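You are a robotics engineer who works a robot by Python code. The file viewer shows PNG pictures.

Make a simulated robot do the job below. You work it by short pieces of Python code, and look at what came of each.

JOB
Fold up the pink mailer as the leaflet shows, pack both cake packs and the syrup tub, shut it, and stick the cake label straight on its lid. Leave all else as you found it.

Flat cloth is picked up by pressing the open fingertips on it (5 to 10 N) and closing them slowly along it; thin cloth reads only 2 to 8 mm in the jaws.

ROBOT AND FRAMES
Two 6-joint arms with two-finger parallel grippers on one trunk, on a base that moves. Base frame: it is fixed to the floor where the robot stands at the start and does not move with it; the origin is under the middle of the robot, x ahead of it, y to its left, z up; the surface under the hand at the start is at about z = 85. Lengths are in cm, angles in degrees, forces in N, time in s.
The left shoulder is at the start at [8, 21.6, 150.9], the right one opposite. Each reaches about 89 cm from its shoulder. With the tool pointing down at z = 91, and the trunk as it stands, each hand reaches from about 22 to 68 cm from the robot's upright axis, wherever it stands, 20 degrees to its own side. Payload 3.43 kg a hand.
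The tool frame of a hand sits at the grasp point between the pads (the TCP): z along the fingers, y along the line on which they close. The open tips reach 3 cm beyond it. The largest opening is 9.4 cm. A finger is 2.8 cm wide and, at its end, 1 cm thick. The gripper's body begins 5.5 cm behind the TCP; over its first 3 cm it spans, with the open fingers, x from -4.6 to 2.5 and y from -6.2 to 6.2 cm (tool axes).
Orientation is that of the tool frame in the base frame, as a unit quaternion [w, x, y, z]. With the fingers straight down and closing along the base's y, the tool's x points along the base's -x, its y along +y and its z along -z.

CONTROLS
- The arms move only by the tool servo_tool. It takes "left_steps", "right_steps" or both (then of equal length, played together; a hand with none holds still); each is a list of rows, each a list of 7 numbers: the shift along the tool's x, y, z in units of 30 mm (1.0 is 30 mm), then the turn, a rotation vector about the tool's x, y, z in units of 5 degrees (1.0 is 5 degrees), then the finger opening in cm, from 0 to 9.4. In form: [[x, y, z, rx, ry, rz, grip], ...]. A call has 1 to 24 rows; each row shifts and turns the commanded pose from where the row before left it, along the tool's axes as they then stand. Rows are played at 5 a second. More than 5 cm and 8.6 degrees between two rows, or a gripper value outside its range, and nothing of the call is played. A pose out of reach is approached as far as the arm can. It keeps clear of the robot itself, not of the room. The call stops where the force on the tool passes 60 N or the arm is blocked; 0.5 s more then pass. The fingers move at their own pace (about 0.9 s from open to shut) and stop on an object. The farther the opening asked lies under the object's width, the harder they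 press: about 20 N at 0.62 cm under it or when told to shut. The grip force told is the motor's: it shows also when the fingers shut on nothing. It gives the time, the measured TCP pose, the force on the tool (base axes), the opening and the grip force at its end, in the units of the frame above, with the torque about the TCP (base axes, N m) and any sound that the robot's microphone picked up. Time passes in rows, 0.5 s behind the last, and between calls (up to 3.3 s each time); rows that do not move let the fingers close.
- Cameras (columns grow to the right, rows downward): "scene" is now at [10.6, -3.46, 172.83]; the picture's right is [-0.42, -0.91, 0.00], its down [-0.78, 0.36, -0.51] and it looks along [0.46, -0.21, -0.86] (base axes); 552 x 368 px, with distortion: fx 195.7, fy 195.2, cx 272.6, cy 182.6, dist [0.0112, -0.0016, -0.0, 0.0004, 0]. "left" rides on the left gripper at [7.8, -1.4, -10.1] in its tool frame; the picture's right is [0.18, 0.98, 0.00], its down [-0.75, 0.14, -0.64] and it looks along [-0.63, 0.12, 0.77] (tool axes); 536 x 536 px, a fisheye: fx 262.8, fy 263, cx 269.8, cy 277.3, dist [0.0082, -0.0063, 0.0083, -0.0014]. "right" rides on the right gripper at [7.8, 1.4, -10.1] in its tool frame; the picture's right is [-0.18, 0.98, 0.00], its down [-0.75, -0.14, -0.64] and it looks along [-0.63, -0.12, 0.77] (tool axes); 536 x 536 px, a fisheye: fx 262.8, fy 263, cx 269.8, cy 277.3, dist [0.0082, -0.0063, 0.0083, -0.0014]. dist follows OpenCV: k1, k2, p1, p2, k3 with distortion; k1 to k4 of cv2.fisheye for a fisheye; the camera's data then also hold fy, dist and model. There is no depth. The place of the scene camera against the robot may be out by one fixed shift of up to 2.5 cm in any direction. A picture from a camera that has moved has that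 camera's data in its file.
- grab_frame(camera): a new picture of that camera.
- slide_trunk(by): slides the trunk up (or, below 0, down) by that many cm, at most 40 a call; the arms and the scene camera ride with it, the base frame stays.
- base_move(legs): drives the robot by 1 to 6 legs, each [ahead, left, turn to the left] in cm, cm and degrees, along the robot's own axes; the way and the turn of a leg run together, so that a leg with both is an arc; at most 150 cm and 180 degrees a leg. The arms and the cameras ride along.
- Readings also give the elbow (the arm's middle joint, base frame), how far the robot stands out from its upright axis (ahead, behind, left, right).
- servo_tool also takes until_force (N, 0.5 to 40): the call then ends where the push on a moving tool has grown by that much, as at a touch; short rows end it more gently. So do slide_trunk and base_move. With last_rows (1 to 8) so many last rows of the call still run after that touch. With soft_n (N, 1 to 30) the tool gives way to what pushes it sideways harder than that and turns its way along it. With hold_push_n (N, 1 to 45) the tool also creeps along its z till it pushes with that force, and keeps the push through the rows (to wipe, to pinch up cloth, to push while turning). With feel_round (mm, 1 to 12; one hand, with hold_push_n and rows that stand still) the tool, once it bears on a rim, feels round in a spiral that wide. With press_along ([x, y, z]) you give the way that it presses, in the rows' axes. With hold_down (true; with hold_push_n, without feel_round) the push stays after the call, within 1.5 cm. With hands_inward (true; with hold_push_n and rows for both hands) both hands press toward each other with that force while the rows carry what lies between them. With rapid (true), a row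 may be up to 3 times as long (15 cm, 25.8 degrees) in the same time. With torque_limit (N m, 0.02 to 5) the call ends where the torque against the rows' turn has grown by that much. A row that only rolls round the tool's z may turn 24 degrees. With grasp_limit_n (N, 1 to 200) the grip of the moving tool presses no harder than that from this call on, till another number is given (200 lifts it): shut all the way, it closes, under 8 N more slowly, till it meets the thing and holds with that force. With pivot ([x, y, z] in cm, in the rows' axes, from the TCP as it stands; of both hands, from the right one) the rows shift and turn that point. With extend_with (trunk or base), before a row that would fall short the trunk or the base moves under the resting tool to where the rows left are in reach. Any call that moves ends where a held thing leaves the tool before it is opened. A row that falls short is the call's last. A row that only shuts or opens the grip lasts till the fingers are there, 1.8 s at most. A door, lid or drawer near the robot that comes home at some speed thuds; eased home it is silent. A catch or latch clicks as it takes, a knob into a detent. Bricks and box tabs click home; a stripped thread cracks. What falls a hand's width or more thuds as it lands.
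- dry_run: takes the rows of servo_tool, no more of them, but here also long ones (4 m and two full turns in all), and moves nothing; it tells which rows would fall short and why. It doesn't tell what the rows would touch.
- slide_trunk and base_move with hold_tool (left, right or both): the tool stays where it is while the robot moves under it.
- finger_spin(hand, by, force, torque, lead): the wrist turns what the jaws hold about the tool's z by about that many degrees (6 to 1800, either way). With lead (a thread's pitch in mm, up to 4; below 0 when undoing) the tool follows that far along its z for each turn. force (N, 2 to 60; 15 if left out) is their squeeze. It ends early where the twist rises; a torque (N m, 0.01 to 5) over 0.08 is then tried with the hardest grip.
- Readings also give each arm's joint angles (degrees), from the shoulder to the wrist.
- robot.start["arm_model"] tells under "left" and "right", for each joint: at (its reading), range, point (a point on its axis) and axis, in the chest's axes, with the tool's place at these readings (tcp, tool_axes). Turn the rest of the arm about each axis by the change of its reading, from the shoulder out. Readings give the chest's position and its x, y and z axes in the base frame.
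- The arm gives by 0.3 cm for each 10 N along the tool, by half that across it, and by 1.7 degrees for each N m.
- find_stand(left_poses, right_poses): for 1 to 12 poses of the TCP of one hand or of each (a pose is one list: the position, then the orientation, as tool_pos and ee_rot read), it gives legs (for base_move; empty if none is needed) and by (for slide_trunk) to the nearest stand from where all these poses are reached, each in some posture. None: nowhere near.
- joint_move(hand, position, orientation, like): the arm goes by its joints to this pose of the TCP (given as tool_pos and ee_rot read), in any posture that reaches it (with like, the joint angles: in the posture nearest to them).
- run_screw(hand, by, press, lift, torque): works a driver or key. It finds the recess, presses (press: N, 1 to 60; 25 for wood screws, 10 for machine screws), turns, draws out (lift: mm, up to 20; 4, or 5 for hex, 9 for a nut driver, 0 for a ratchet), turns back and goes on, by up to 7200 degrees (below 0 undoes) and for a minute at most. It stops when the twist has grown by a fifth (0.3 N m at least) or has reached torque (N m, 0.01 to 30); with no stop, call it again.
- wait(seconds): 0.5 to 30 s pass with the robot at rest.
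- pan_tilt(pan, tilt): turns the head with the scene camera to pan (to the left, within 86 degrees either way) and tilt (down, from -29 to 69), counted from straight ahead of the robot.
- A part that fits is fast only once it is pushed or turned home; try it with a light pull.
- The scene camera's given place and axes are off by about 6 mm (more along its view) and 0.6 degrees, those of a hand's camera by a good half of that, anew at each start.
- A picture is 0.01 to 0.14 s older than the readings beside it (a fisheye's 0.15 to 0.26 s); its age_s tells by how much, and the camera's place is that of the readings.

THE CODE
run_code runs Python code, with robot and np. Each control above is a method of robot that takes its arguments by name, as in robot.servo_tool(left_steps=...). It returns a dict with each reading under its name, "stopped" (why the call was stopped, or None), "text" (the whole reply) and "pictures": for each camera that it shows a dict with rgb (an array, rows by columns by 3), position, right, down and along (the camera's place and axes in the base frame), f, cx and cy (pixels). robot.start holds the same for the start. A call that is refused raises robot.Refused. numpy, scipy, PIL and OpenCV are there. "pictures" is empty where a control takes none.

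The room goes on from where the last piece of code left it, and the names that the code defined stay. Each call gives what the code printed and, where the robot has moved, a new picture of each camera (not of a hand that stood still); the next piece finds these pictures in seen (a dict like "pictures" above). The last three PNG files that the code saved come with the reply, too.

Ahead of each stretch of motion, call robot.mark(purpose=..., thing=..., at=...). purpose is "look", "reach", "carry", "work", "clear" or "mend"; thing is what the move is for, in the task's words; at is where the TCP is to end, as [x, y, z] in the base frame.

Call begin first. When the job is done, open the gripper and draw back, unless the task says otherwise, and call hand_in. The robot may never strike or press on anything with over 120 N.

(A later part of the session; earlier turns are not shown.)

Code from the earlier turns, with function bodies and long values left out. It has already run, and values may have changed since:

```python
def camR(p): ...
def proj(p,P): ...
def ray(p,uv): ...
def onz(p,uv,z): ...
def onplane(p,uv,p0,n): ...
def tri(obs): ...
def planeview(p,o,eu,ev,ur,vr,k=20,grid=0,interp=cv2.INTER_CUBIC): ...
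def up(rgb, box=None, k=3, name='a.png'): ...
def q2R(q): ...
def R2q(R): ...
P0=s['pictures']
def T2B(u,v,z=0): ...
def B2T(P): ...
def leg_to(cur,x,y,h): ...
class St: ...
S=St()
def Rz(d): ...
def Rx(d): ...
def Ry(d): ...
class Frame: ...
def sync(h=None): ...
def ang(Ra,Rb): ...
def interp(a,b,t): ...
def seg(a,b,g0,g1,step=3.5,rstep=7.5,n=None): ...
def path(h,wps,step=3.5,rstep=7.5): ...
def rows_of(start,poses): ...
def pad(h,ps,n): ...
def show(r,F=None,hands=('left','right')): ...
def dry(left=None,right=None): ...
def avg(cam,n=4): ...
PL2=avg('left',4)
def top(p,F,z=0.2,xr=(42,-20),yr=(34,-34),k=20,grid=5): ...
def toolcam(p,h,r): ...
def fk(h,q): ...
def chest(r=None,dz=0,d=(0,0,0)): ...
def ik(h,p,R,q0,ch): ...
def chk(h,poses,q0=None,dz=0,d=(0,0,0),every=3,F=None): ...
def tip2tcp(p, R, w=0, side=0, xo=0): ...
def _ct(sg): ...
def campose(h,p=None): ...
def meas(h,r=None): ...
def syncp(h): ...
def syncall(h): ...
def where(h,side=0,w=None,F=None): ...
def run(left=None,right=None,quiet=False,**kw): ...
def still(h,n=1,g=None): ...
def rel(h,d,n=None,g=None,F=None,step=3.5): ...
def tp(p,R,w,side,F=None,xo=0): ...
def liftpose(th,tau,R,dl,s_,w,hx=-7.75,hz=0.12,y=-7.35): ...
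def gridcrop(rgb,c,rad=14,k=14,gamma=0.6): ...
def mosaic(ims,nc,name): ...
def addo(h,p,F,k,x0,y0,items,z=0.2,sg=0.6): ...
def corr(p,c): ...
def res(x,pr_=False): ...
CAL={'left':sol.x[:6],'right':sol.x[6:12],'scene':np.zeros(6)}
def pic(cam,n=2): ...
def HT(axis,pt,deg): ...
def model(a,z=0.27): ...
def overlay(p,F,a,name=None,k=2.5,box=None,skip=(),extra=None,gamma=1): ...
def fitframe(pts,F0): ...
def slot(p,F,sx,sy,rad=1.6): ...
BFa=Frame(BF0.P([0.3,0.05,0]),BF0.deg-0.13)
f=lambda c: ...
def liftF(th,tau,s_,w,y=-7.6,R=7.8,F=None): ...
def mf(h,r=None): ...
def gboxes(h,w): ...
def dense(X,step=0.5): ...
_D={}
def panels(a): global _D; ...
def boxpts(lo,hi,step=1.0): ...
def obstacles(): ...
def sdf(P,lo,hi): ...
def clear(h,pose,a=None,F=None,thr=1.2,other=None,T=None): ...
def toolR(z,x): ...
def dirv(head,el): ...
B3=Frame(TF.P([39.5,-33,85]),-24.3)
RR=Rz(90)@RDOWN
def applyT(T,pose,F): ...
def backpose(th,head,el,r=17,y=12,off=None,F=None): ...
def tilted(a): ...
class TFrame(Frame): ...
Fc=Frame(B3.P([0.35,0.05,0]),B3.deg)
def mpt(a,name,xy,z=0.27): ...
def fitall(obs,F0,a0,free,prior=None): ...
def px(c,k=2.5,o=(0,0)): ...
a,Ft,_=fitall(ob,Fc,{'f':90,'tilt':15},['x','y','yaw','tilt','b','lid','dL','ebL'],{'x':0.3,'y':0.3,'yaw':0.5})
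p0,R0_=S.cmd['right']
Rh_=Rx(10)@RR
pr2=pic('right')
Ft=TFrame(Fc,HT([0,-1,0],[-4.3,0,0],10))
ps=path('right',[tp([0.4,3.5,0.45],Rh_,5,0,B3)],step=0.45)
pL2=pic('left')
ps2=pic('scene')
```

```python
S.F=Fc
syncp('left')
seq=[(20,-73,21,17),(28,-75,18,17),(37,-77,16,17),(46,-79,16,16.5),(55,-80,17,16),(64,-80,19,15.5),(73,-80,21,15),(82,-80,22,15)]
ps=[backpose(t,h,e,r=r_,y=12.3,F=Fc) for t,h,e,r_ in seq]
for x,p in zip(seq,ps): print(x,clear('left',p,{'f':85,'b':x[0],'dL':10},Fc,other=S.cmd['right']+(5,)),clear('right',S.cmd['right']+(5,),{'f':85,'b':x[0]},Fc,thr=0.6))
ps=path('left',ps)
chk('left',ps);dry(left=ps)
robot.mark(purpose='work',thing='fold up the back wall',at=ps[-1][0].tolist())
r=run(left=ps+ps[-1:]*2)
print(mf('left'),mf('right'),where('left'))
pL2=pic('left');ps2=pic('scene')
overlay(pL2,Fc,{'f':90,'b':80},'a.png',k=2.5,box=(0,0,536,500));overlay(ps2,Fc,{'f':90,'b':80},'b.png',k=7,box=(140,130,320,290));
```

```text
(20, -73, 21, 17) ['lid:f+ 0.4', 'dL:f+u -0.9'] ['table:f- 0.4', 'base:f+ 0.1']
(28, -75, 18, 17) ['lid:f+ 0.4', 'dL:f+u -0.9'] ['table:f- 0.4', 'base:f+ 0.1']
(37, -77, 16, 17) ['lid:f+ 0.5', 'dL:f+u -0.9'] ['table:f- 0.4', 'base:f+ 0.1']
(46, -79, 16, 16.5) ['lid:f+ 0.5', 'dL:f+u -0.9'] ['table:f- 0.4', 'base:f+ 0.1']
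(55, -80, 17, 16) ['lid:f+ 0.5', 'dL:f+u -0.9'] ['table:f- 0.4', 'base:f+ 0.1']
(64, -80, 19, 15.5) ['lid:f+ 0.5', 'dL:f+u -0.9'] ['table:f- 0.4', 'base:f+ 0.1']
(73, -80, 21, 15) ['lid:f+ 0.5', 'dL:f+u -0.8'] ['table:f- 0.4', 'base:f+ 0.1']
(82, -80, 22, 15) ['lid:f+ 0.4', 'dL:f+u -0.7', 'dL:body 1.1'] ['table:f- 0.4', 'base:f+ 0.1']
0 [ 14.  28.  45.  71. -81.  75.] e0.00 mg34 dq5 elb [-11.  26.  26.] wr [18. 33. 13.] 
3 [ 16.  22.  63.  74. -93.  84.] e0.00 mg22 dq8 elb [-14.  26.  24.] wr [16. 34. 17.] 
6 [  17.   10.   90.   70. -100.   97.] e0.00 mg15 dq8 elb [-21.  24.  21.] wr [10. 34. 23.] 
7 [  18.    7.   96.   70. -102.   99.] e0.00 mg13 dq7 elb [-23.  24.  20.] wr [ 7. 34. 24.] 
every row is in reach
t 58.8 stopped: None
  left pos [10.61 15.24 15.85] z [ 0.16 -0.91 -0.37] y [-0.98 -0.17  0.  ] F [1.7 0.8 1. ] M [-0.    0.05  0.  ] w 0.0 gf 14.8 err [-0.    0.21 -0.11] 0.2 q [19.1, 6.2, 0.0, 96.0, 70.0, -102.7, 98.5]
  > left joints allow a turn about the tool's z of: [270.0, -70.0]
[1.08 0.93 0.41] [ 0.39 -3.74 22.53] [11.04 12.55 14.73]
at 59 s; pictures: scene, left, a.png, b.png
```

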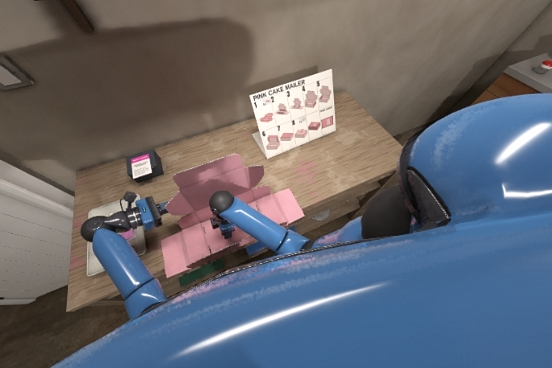

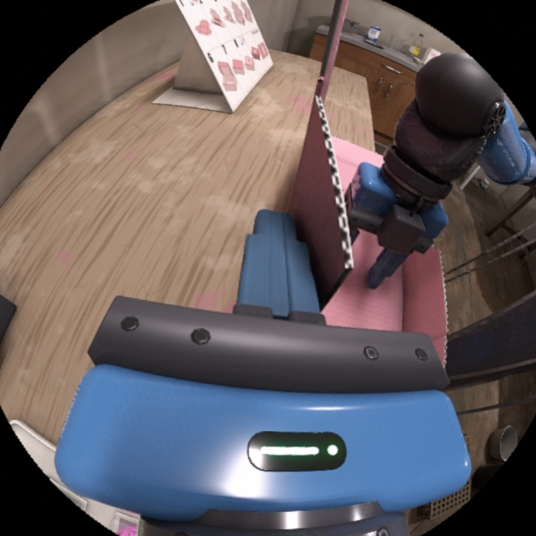

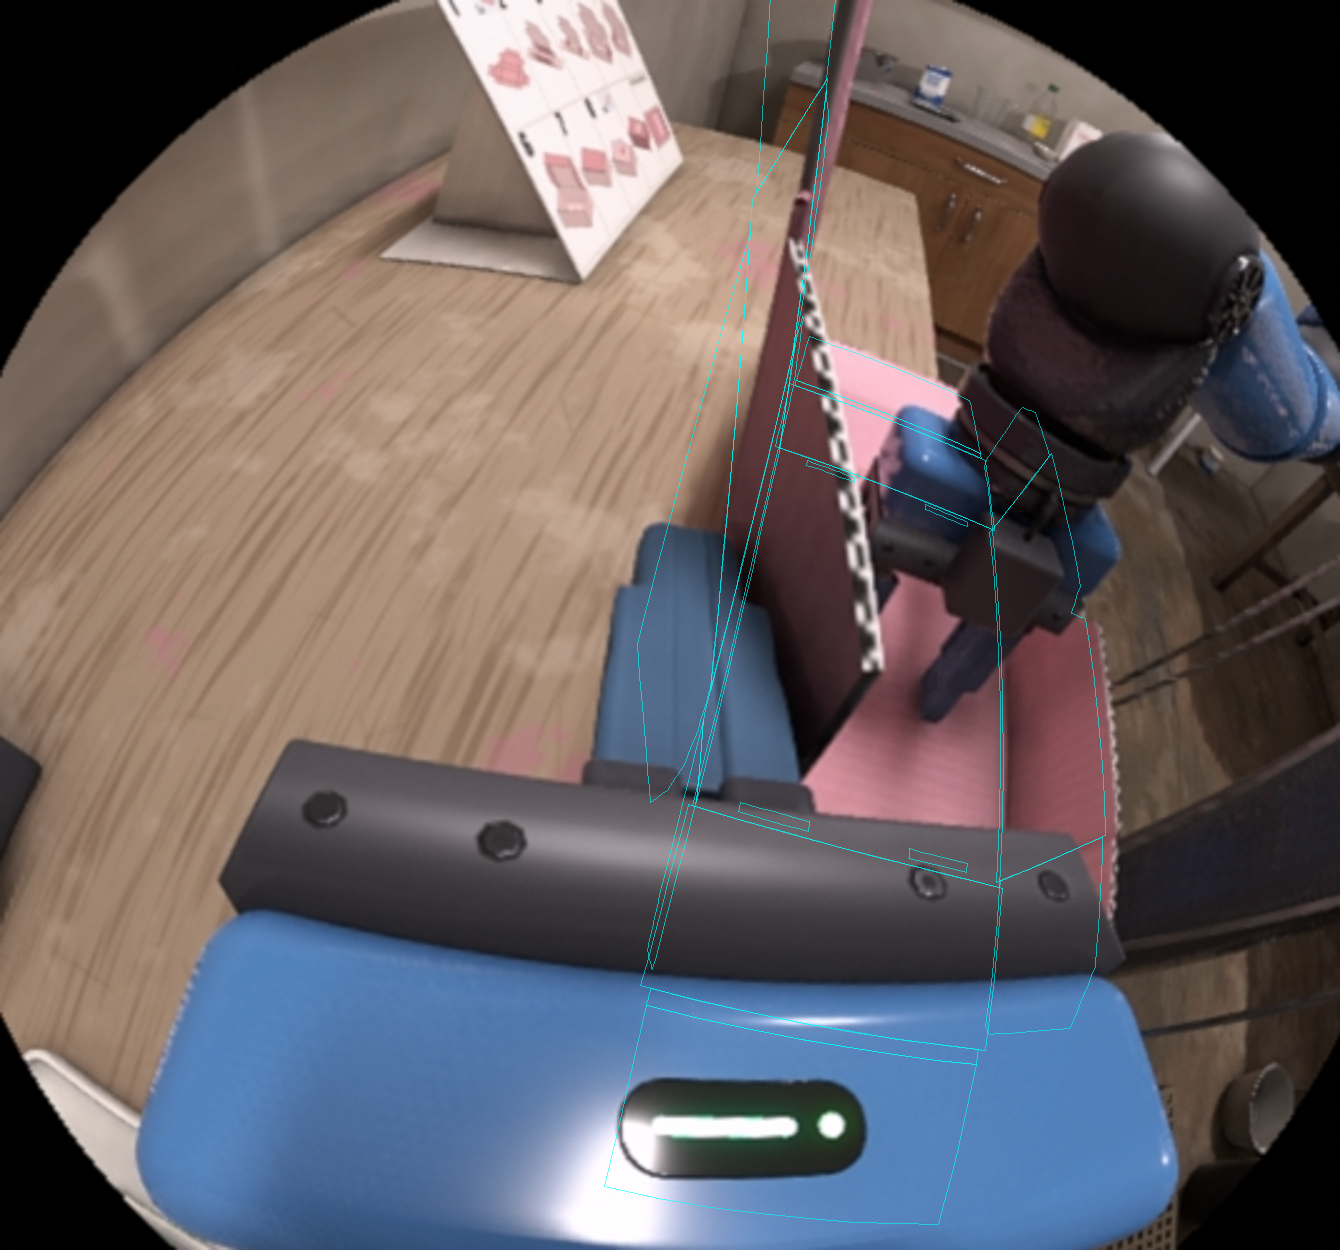

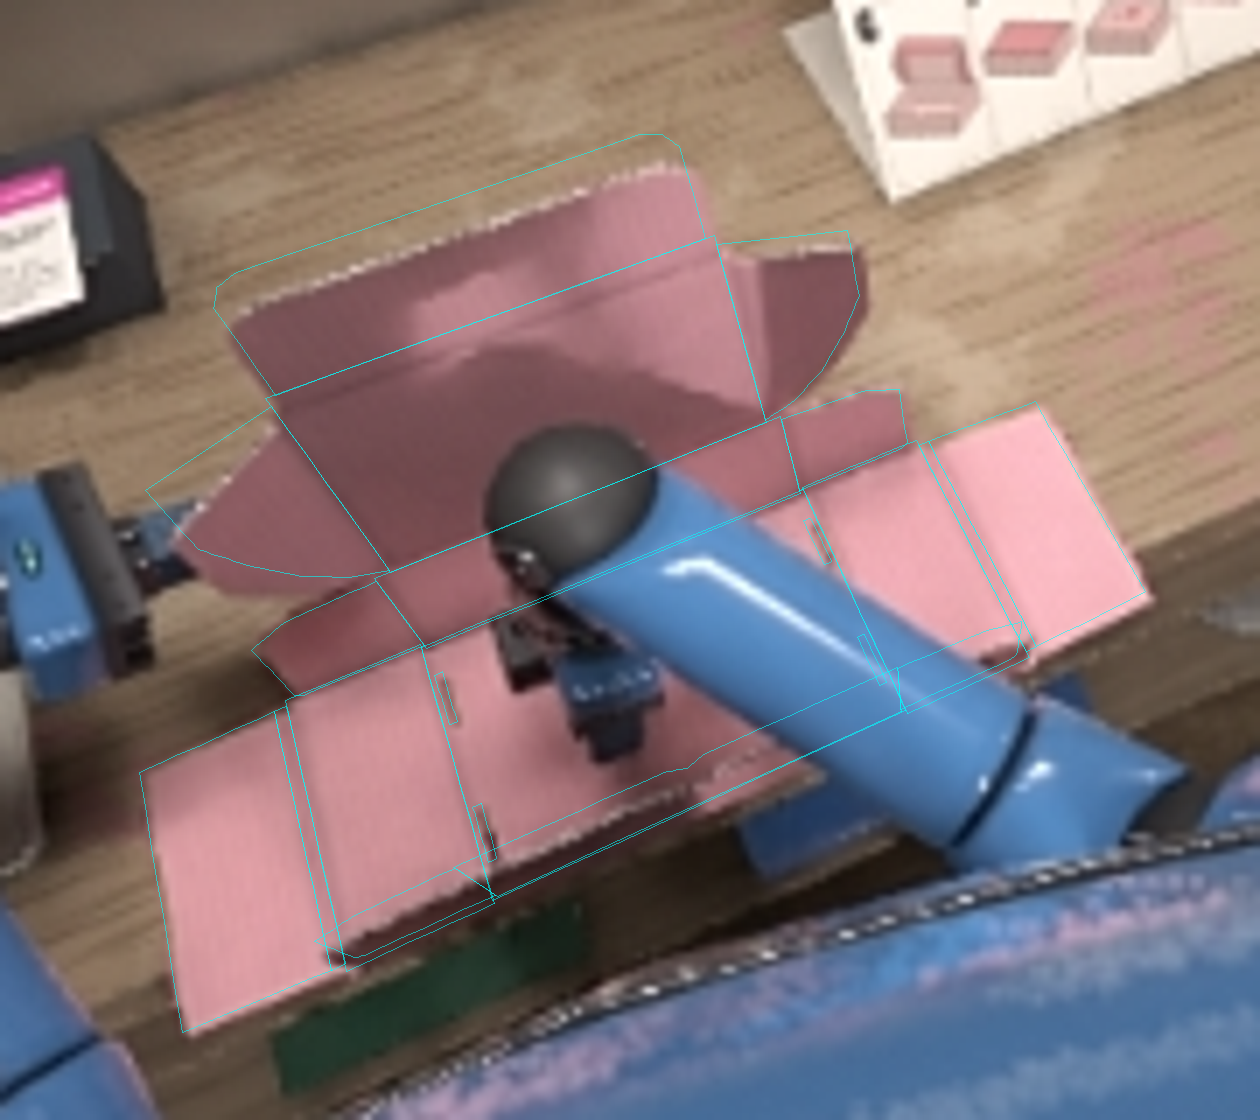

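```python
pr3=pic('right')
overlay(pr3,Fc,{'f':83,'b':80},'a.png',k=2.5,box=(0,0,536,400));
# refine lid sizes on the flat picture
exec(open('box.py').read().replace("(23,17.9),(28.1,17.9),(30.4,11.05)","(23,18.0),(28.4,18.0),(30.7,11.1)").replace("(31,","(31.25,").replace("[31,","[31.25,").replace("(37,","(37.2,").replace("(38,","(38.2,").replace("(38.4,","(38.6,"))
_D.clear()
top(corr(P0['right'],CAL['right']),BFa,z=0.27,xr=(42,12),yr=(20,-22),k=30,grid=2).save('b.png')
top(corr(PL2,CAL['left']),BFa,z=0.27,xr=(30,12),yr=(22,8),k=50,grid=1).save('c.png')
```

```text
at 59 s; pictures: a.png, b.png, c.png
```

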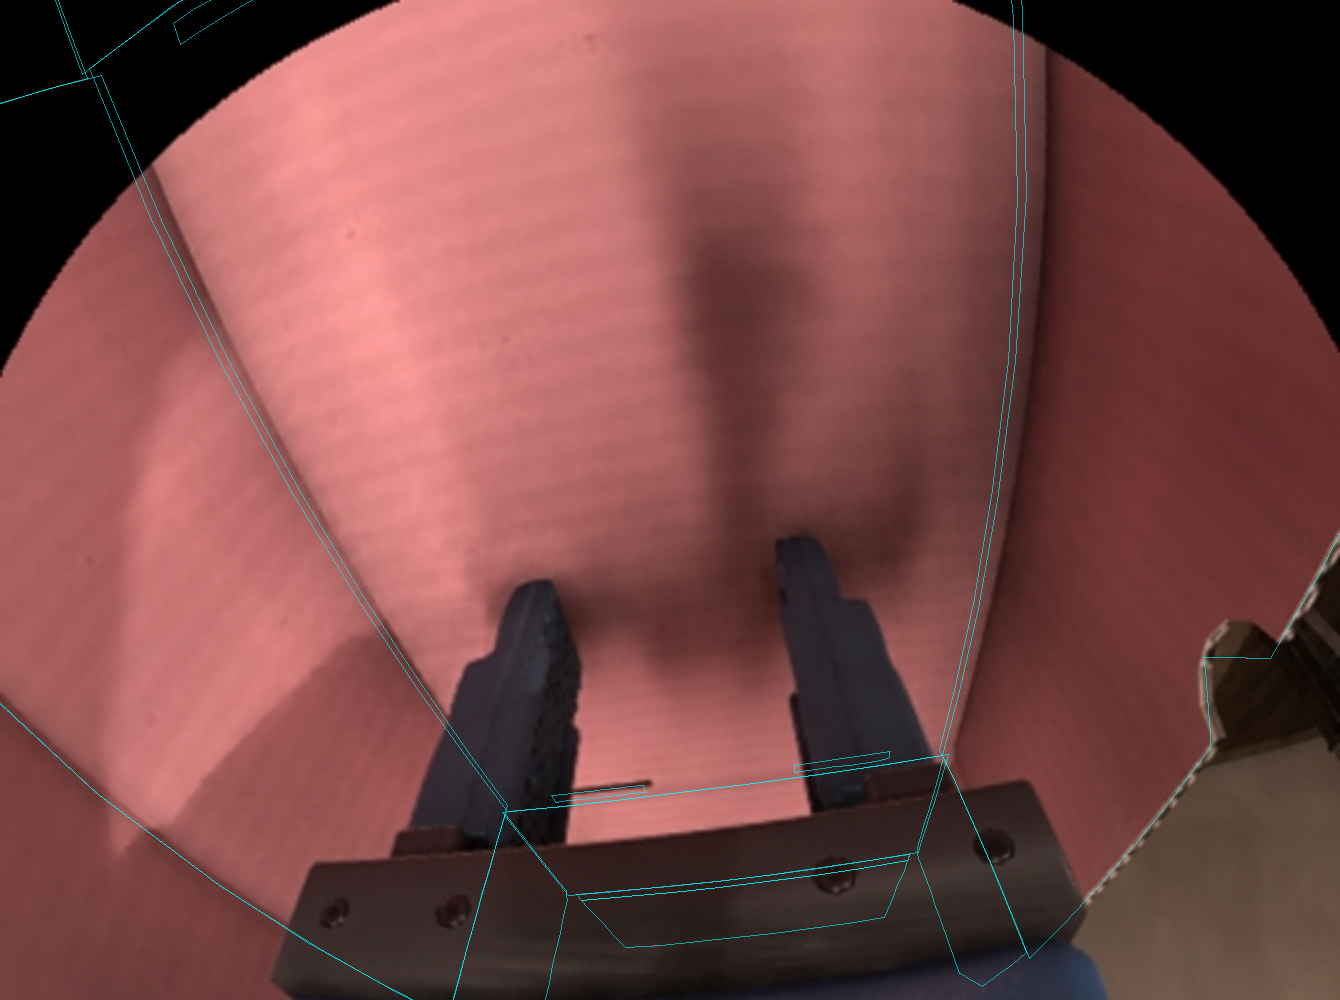

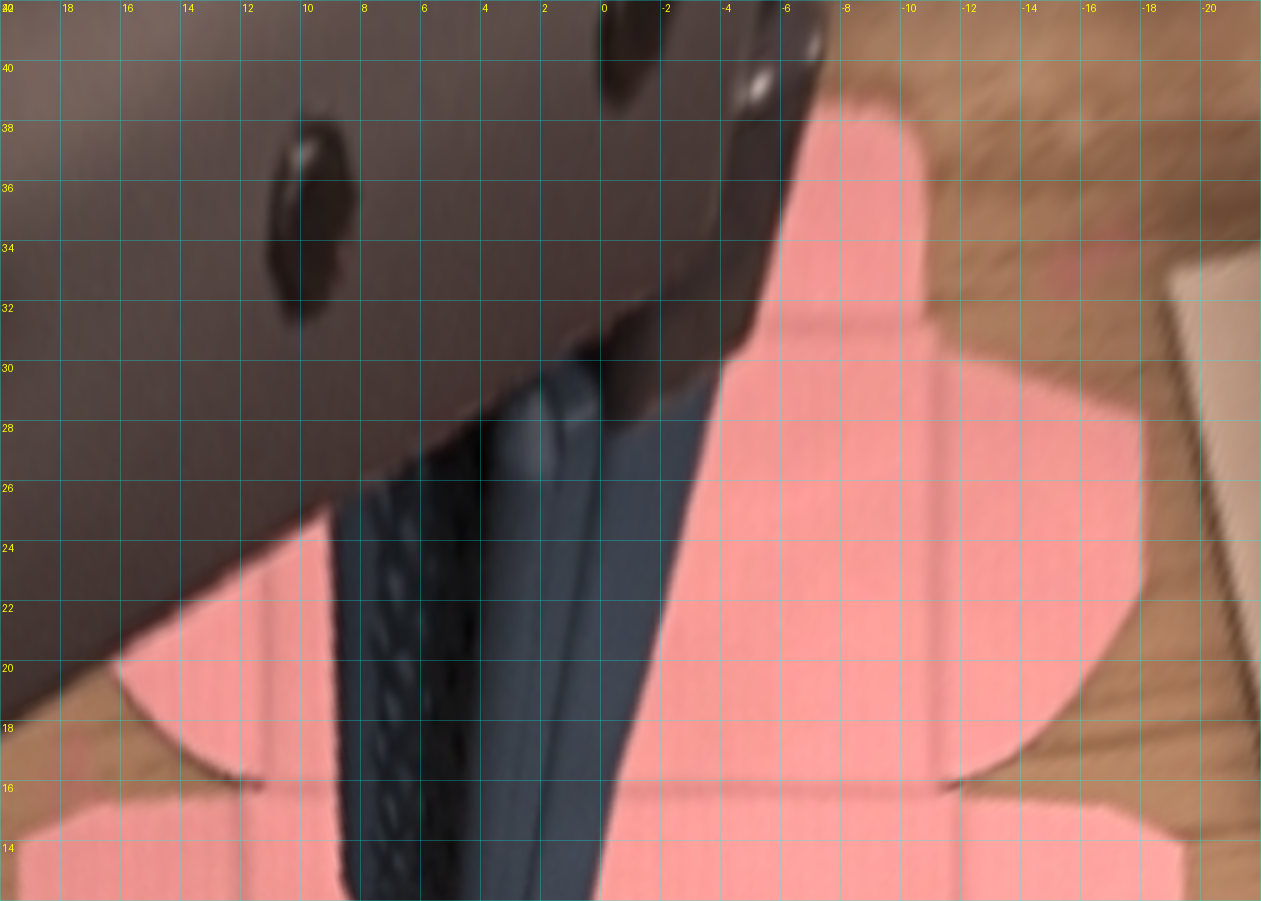

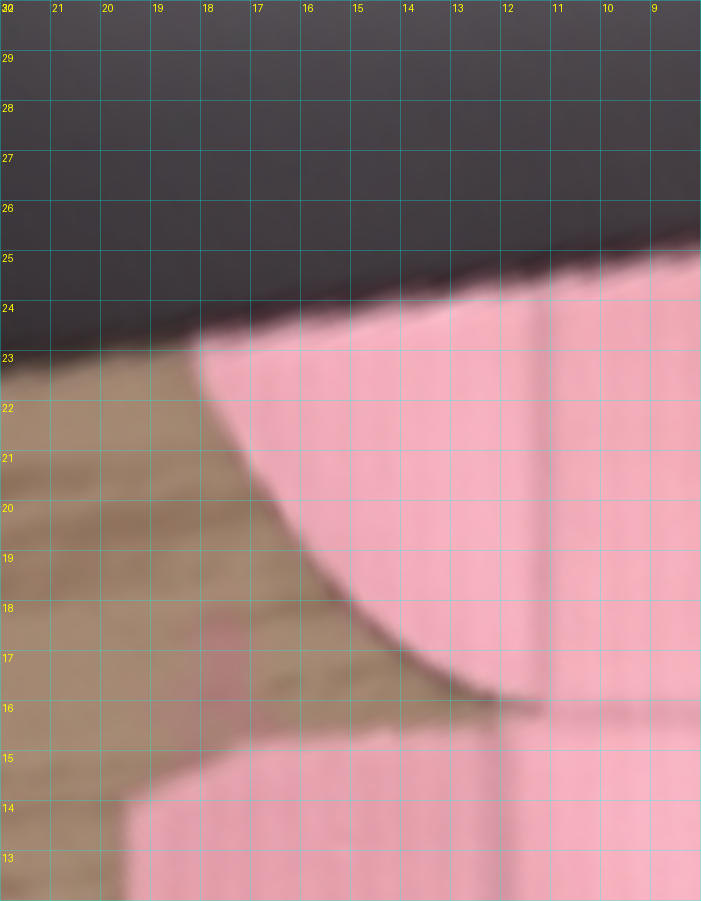

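```python
exec(open('box.py').read().replace("(23,17.9),(28.1,17.9),(30.4,11.05)","(22.6,18.05),(28.1,18.05),(30.5,11.2)").replace("11.05","11.15").replace("(31,","(31.2,").replace("[31,","[31.2,").replace("(37,","(37.1,").replace("(38,","(38.1,").replace("(38.4,","(38.5,"))
_D.clear()
Fc=Frame(Fc.P([-0.15,-0.15,0]),Fc.deg);S.F=Fc
ps=path('left',[backpose(t,h,e,r=r_,y=12.3,F=Fc) for t,h,e,r_ in [(72,-80,21,15),(61,-80,19,15),(51,-80,18,15),(44,-80,18,15)]])
robot.mark(purpose='work',thing='ease off the back wall',at=ps[-1][0].tolist())
r=run(left=ps+ps[-1:]*2);print(mf('left'))
ps2=pic('scene');pL2=pic('left')
overlay(pL2,Fc,{'f':85,'b':48,'dL':10},'a.png',k=2.5,box=(0,0,536,400));overlay(ps2,Fc,{'f':85,'b':48,'dL':10},'b.png',k=7,box=(140,130,320,290));
```

```text
t 60.8 stopped: None
  left pos [19.58 15.37 10.07] z [ 0.17 -0.93 -0.31] y [-0.98 -0.17 -0.  ] F [ 1.1  0.8 -0.5] M [-0.02  0.02 -0.02] w 0.0 gf 15.1 err [ 0.27  0.26 -0.18] 0.3 q [16.2, 21.5, 0.0, 62.4, 71.1, -93.9, 82.3]
  > left joints allow a turn about the tool's z of: [250.0, -90.0]
[ 0.59  0.06 -0.13]
at 61 s; pictures: scene, left, a.png, b.png
```

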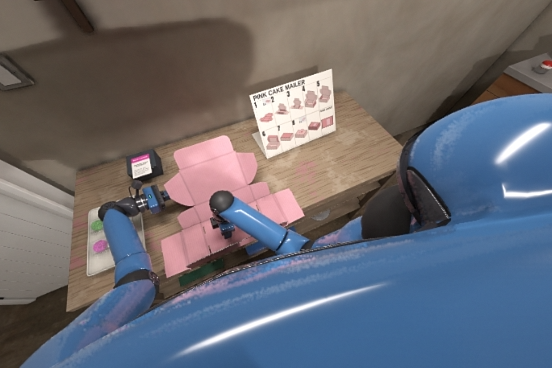

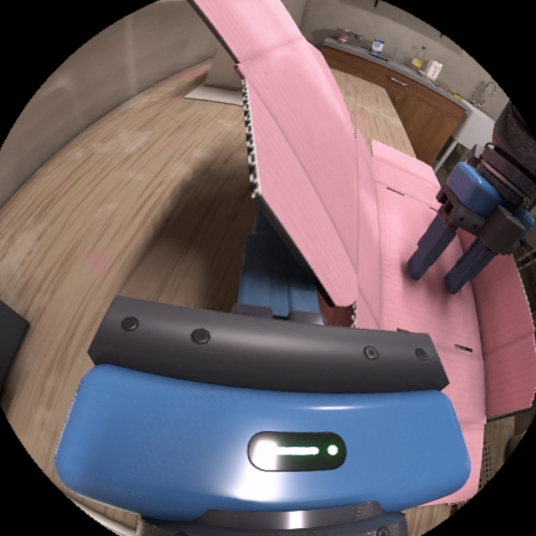

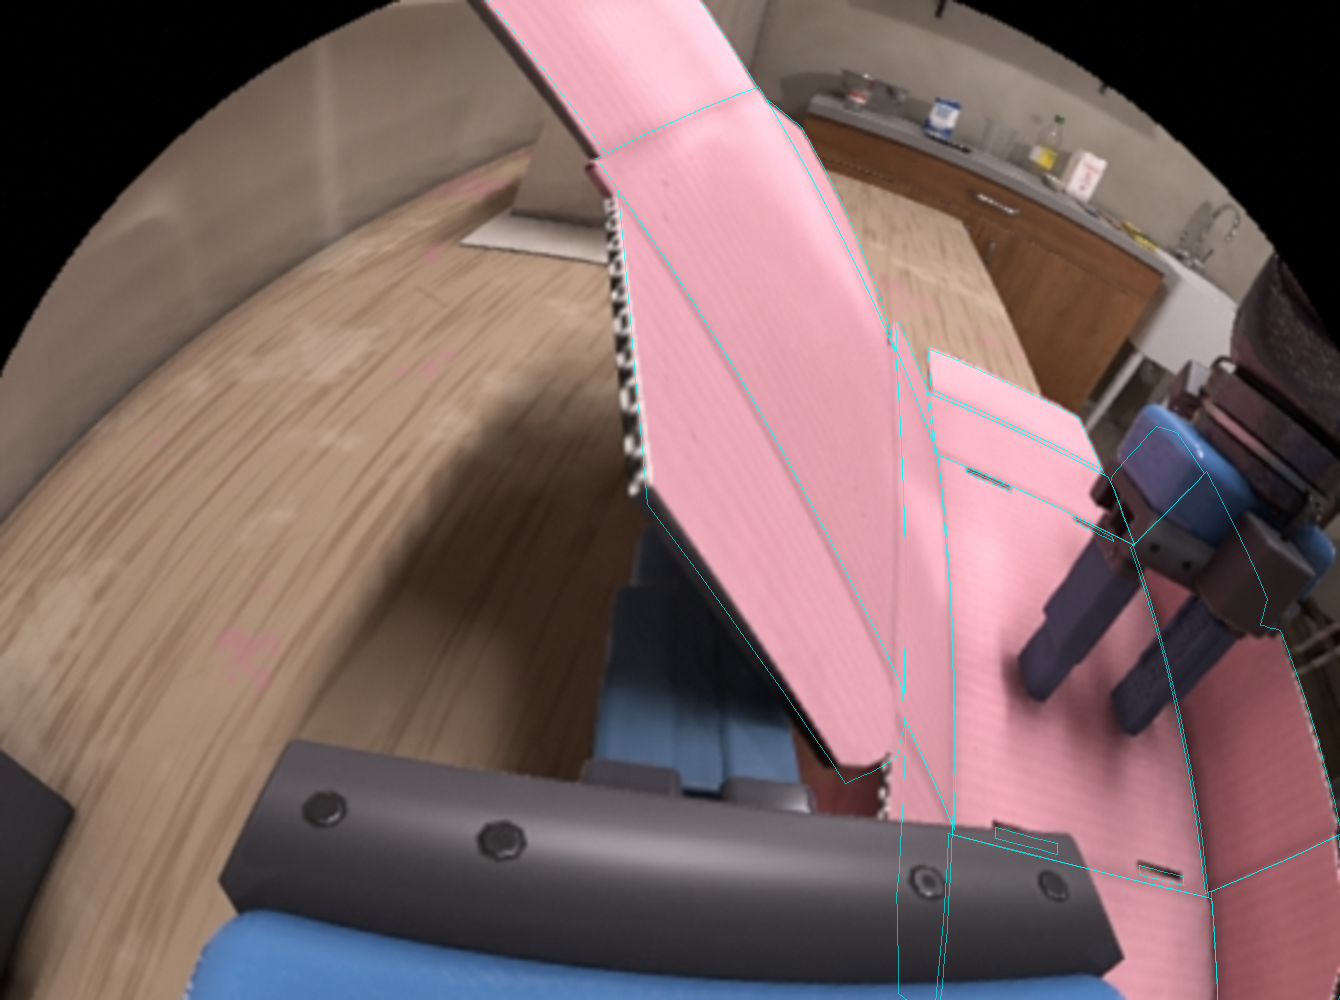

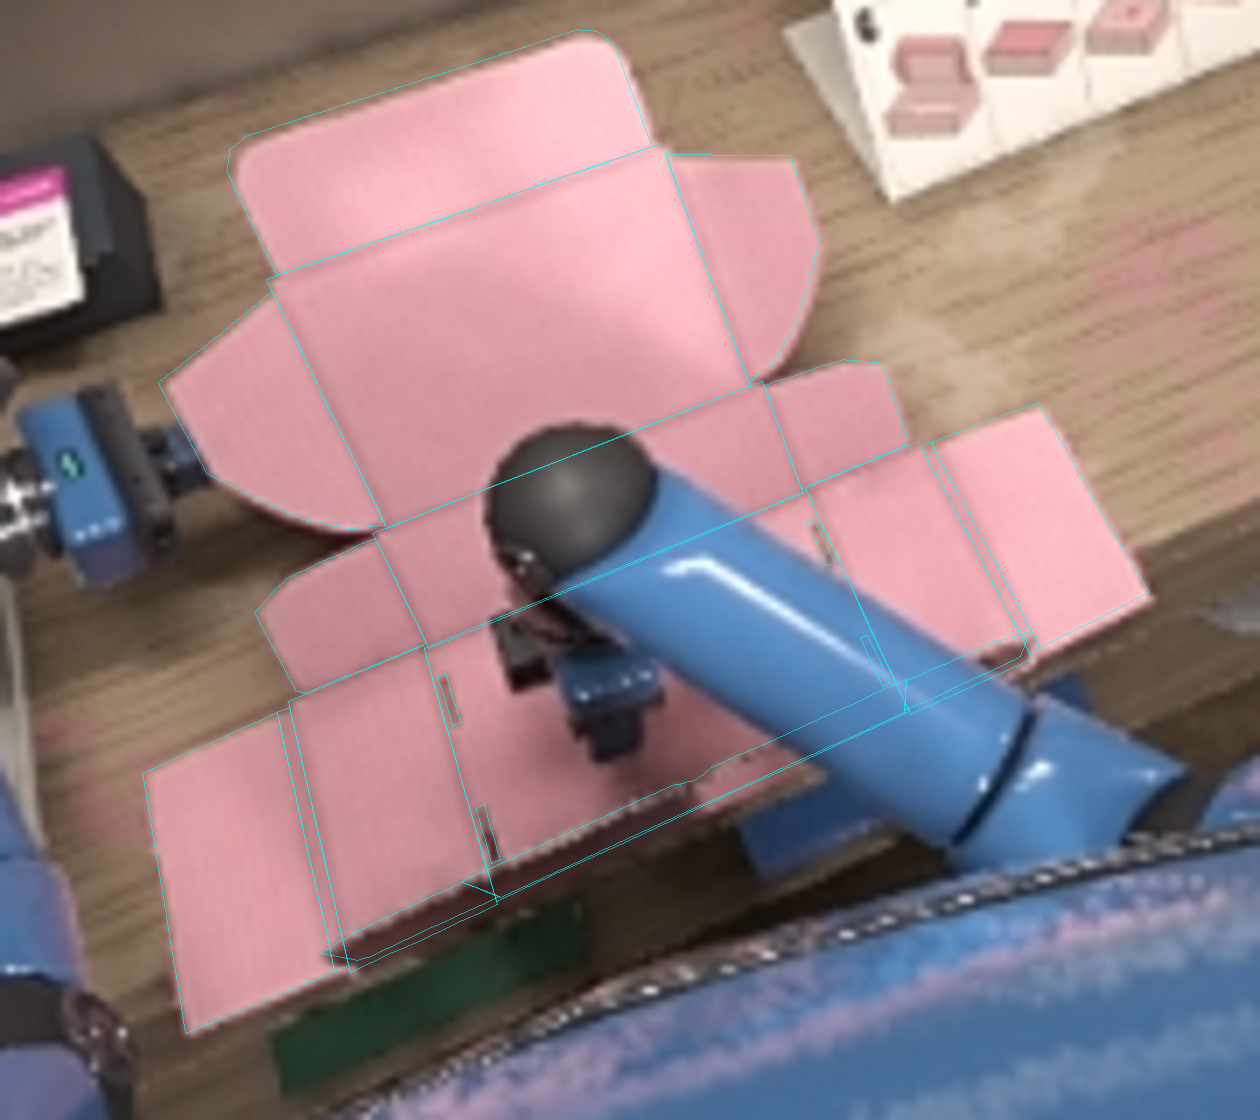

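```python
def unpress(h,F_):
    p=campose(h)[0];R=S.cmd[h][1];S.cmd[h]=(p+R[:,2]*0.04*F_,R)
unpress('right',24)
Rh2=Rx(12)@RR
ps=path('right',[tp([0.5,3.0,2.2],Rh_,5,0,Fc)+(1,),tp([1.8,-20,2.4],Rh2,7,0,Fc),tp([2,-22.7,0.9],Rh2,7,0,Fc)+(2,)])
chk('right',ps)
print(clear('right',ps[-1],{'f':85,'b':142},Fc))
robot.mark(purpose='reach',thing='right side panel, to hold the mailer',at=ps[-1][0].tolist())
r=run(right=ps);print(where('right'))
pL2=pic('left');pr2=pic('right')
overlay(pL2,Fc,{'f':85,'b':48,'dL':10},'a.png',k=2.5,box=(0,0,536,400));overlay(pr2,Fc,{'f':85,'b':48,'dL':10},'b.png',k=2.5,box=(0,0,536,400));
```

```text
0 [ -34.    3.  104.    8. -101.  -54.] e0.00 mg14 dq3 elb [-26. -19.  20.] wr [ 0. -1. 25.] 
3 [ -18.   -4.  111.   11. -104.  -69.] e0.00 mg11 dq6 elb [-29. -21.  19.] wr [  1. -11.  25.] 
6 [  -0.   -5.  113.   12. -107.  -86.] e0.00 mg8 dq6 elb [-30. -22.  19.] wr [  2. -21.  25.] 
9 [  11.   -4.  109.   12. -107.  -97.] e0.00 mg8 dq3 elb [-29. -22.  19.] wr [  2. -28.  24.] 
['table:f- 0.6', 'rR:f- 1.0', 'iR:f+ 0.3']
t 63.2 stopped: None
  right pos [  2.12 -23.25   3.86] z [-0.    0.21 -0.98] y [-1. -0.  0.] F [-0.9  0.3 -0.9] M [ 0.03  0.01 -0.03] w 7.06 gf 0.0 err [0.12 0.07 0.03] 0.4 q [10.3, -4.4, 0.0, 108.9, 12.5, -106.5, -97.3]
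  > right joints allow a turn about the tool's z of: [270.0, -70.0]
[  2.11 -22.63   0.6 ]
at 63 s; pictures: scene, right, a.png, b.png
```

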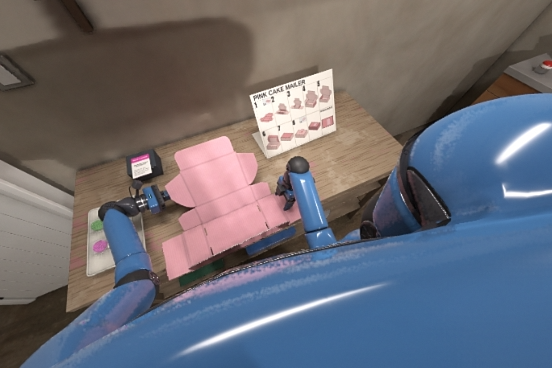

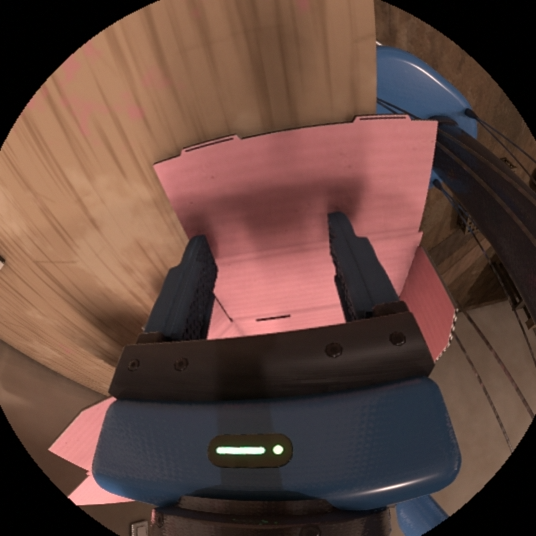

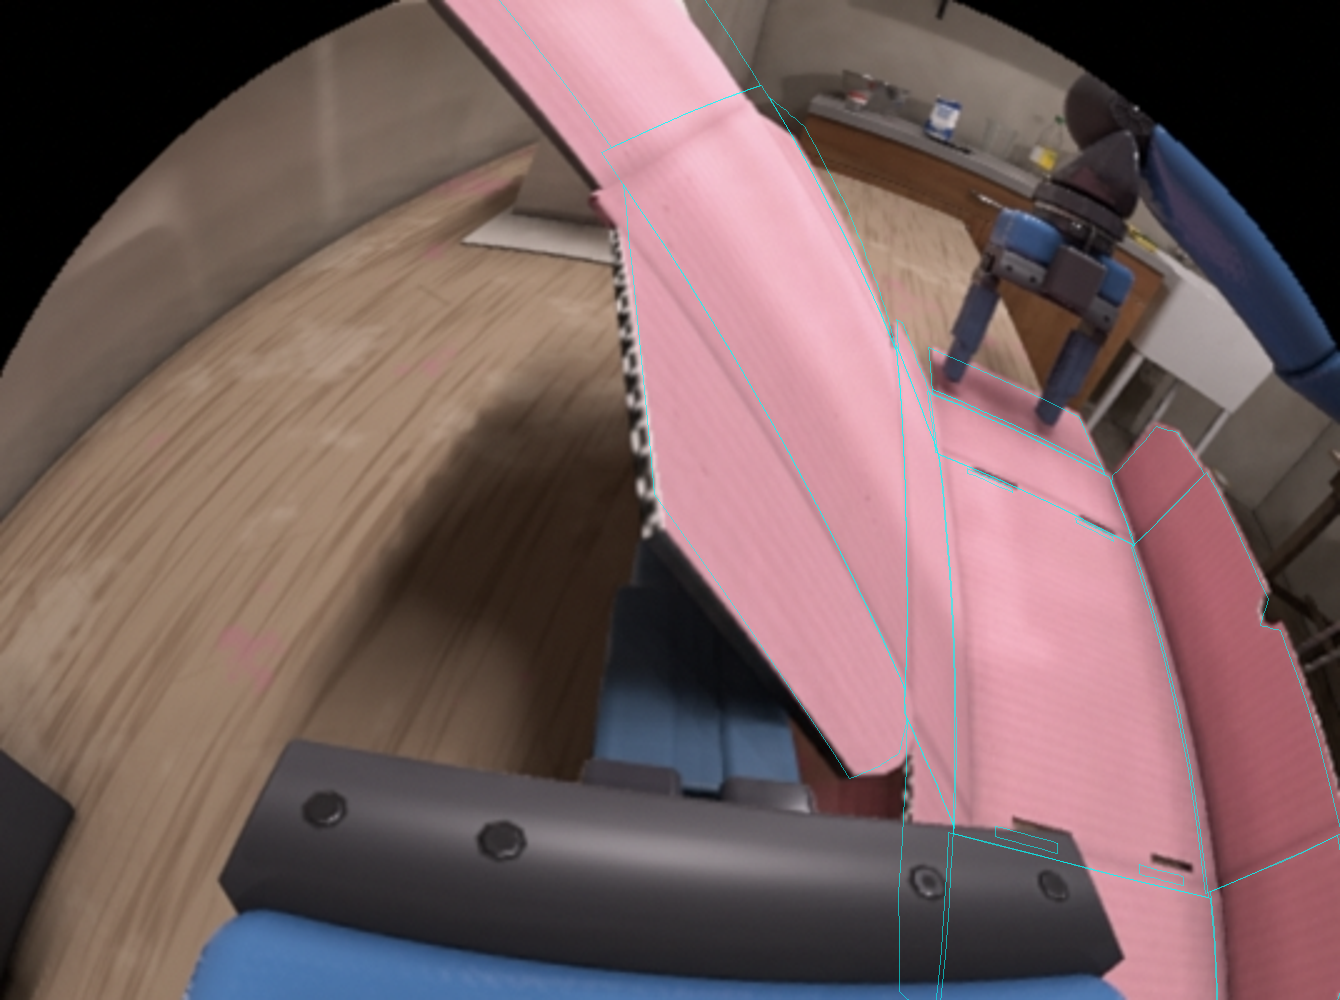

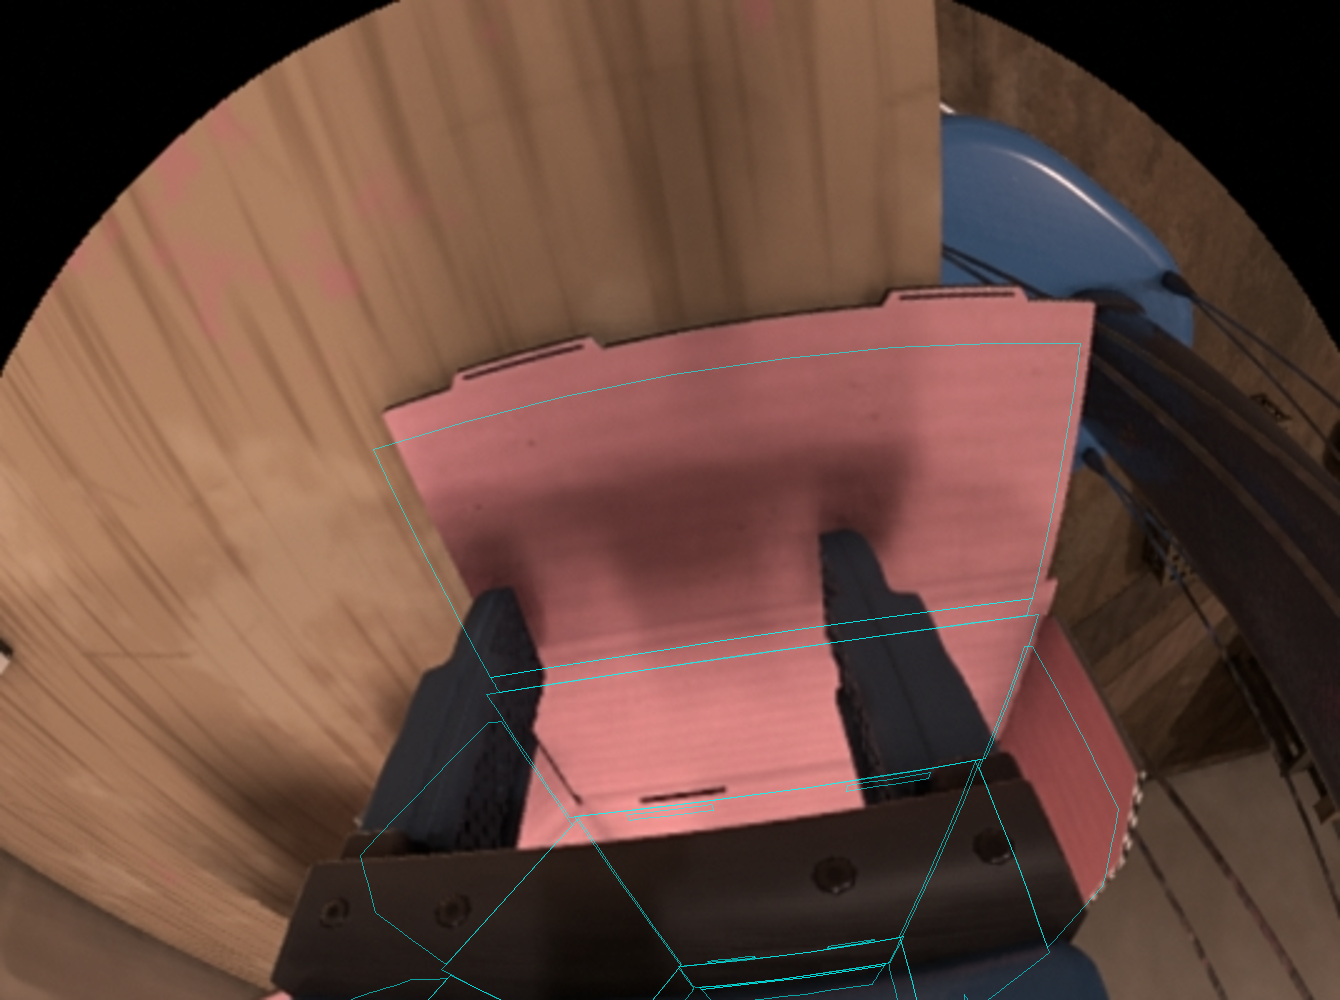

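```python
syncp('right')
robot.mark(purpose='work',thing='hold down the pink mailer',at=Fc.P([2,-23.3,3.5]).tolist())
r=run(right=still('right',4),hold_push_n=26,hold_down=True)
pL2=pic('left');pr2=pic('right')
F0=Frame(Fc.P([-0.35,-0.75,0]),Fc.deg)
Fc=fitframe([slot(pL2,F0,-1,1),slot(pL2,F0,1,-1),slot(pL2,F0,-1,-1),slot(pr2,F0,1,-1)],F0);S.F=Fc
syncp('left')
seq=[(55,-80,18,15,12.3),(67,-81,20,15,12),(79,-82,21,15,11.5),(91,-83,22,15,11.2),(103,-83,23,15,11),(114,-83,24,15,11),(124,-83,25,15,11),(133,-83,25,15,11),(141,-83,25,15,11)]
ps=[backpose(t,h,e,r=r_,y=y,F=Fc) for t,h,e,r_,y in seq]
for x,p in zip(seq,ps): print(x,clear('left',p,{'f':85,'b':x[0],'dL':15},Fc))
ps=path('left',ps)
chk('left',ps);dry(left=ps);
```

```text
t 64.1 stopped: None
  right pos [  2.14 -23.12   3.52] z [ 0.    0.2  -0.98] y [-1. -0. -0.] F [-0.9 -3.5 26. ] M [-0.28  0.31  0.08] w 7.05 gf 0.0 err [ 0.02  0.14 -0.01] 0.5 q [9.7, -4.3, 0.0, 108.2, 11.9, -105.6, -97.1]
  > right joints allow a turn about the tool's z of: [270.0, -70.0]
slot -1 1 [-0.45 -0.01  0.  ] [3.35 0.65]
slot 1 -1 [-0.11  0.12  0.  ] [3.35 0.75]
slot -1 -1 [-0.08 -0.01  0.  ] [3.25 0.65]
slot 1 -1 [-0.3   0.07  0.  ] [3.35 0.7 ]
frame shift [-0.36  0.01  0.58] res [ 0.1 -0.2  0.6  0.   0.7  0.3 -0.7  0. ]
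(55, -80, 18, 15, 12.3) ['lid:f+ 0.4', 'dL:f+u -0.5']
(67, -81, 20, 15, 12) ['lid:f+ 0.1', 'dL:f+u -0.5', 'dL:body 1.0']
(79, -82, 21, 15, 11.5) ['lid:f+ -0.1', 'dL:f+u -0.4', 'dL:body 0.3']
(91, -83, 22, 15, 11.2) ['lid:f+ 0.1', 'dL:f+u -0.1', 'dL:body -0.1']
(103, -83, 23, 15, 11) ['lid:f+ 0.1', 'dL:f+ 0.1', 'dL:body -0.1']
(114, -83, 24, 15, 11) ['lid:f+ 0.2', 'dL:f+ 0.1', 'dL:body 0.2']
(124, -83, 25, 15, 11) ['lid:f+ 0.2', 'dL:f+ 0.1', 'dL:body 0.5']
(133, -83, 25, 15, 11) ['lid:f+ 0.2', 'dL:f+ 0.2', 'dL:body 0.9']
(141, -83, 25, 15, 11) ['lid:f+ 0.2', 'dL:f+ 0.2']
0 [ 16.  18.  70.  72. -95.  86.] e0.00 mg20 dq8 elb [-15.  26.  23.] wr [16. 35. 18.] 
3 [  16.    6.   95.   71. -101.   98.] e0.00 mg14 dq8 elb [-22.  25.  20.] wr [ 9. 33. 23.] 
6 [  19.   -6.  111.   69. -106.  100.] e0.00 mg9 dq4 elb [-29.  22.  19.] wr [ 1. 32. 24.] 
9 [  22.  -16.  114.   66. -107.   91.] e0.00 mg8 dq3 elb [-35.  20.  20.] wr [-5. 32. 21.] 
every row is in reach
at 64 s; pictures: scene
```

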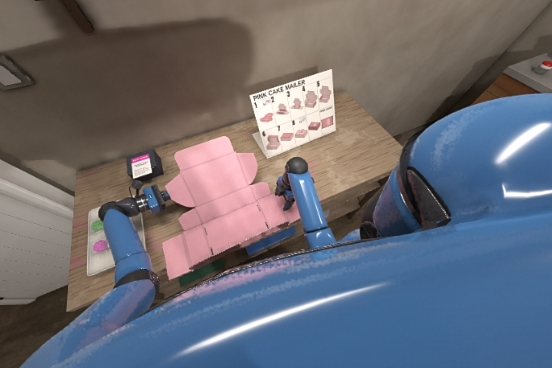

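```python
seq=[(55,-80,18,15,12.3),(67,-81,20,15,12.3),(79,-82,21,15,12.2),(91,-83,22,15,12.1),(103,-83,23,15,12),(114,-83,24,15,11.8),(124,-83,25,15,11.5),(133,-83,25,15,11.2),(141,-83,25,15,11)]
ps=path('left',[backpose(t,h,e,r=r_,y=y,F=Fc) for t,h,e,r_,y in seq])
robot.mark(purpose='work',thing='crease the back wall',at=ps[-1][0].tolist())
r=run(left=ps+ps[-1:]*2);print(mf('left'),mf('right'))
ps2=pic('scene');pL2=pic('left');pr2=pic('right')
A={'f':85,'b':136,'lid':8,'dL':15}
overlay(pL2,Fc,A,'a.png',k=2.5,box=(0,0,536,400));overlay(ps2,Fc,A,'b.png',k=7,box=(140,130,320,290));overlay(pr2,Fc,A,'c.png',k=2.5,box=(0,100,536,450));
```

```text
t 66.6 stopped: None
  left pos [-3.02 13.96 12.44] z [ 0.11 -0.9  -0.42] y [-0.99 -0.12  0.  ] F [2.1 0.5 1. ] M [-0.04 -0.01  0.05] w 0.0 gf 15.0 err [0.03 0.26 0.18] 0.1 q [23.2, -15.8, 0.0, 114.3, 66.5, -107.6, 91.5]
  > left joints allow a turn about the tool's z of: [260.0, -80.0]
[1.19 1.11 0.74] [-1.07 -3.06 23.93]
at 67 s; pictures: scene, left, a.png, b.png, c.png
```

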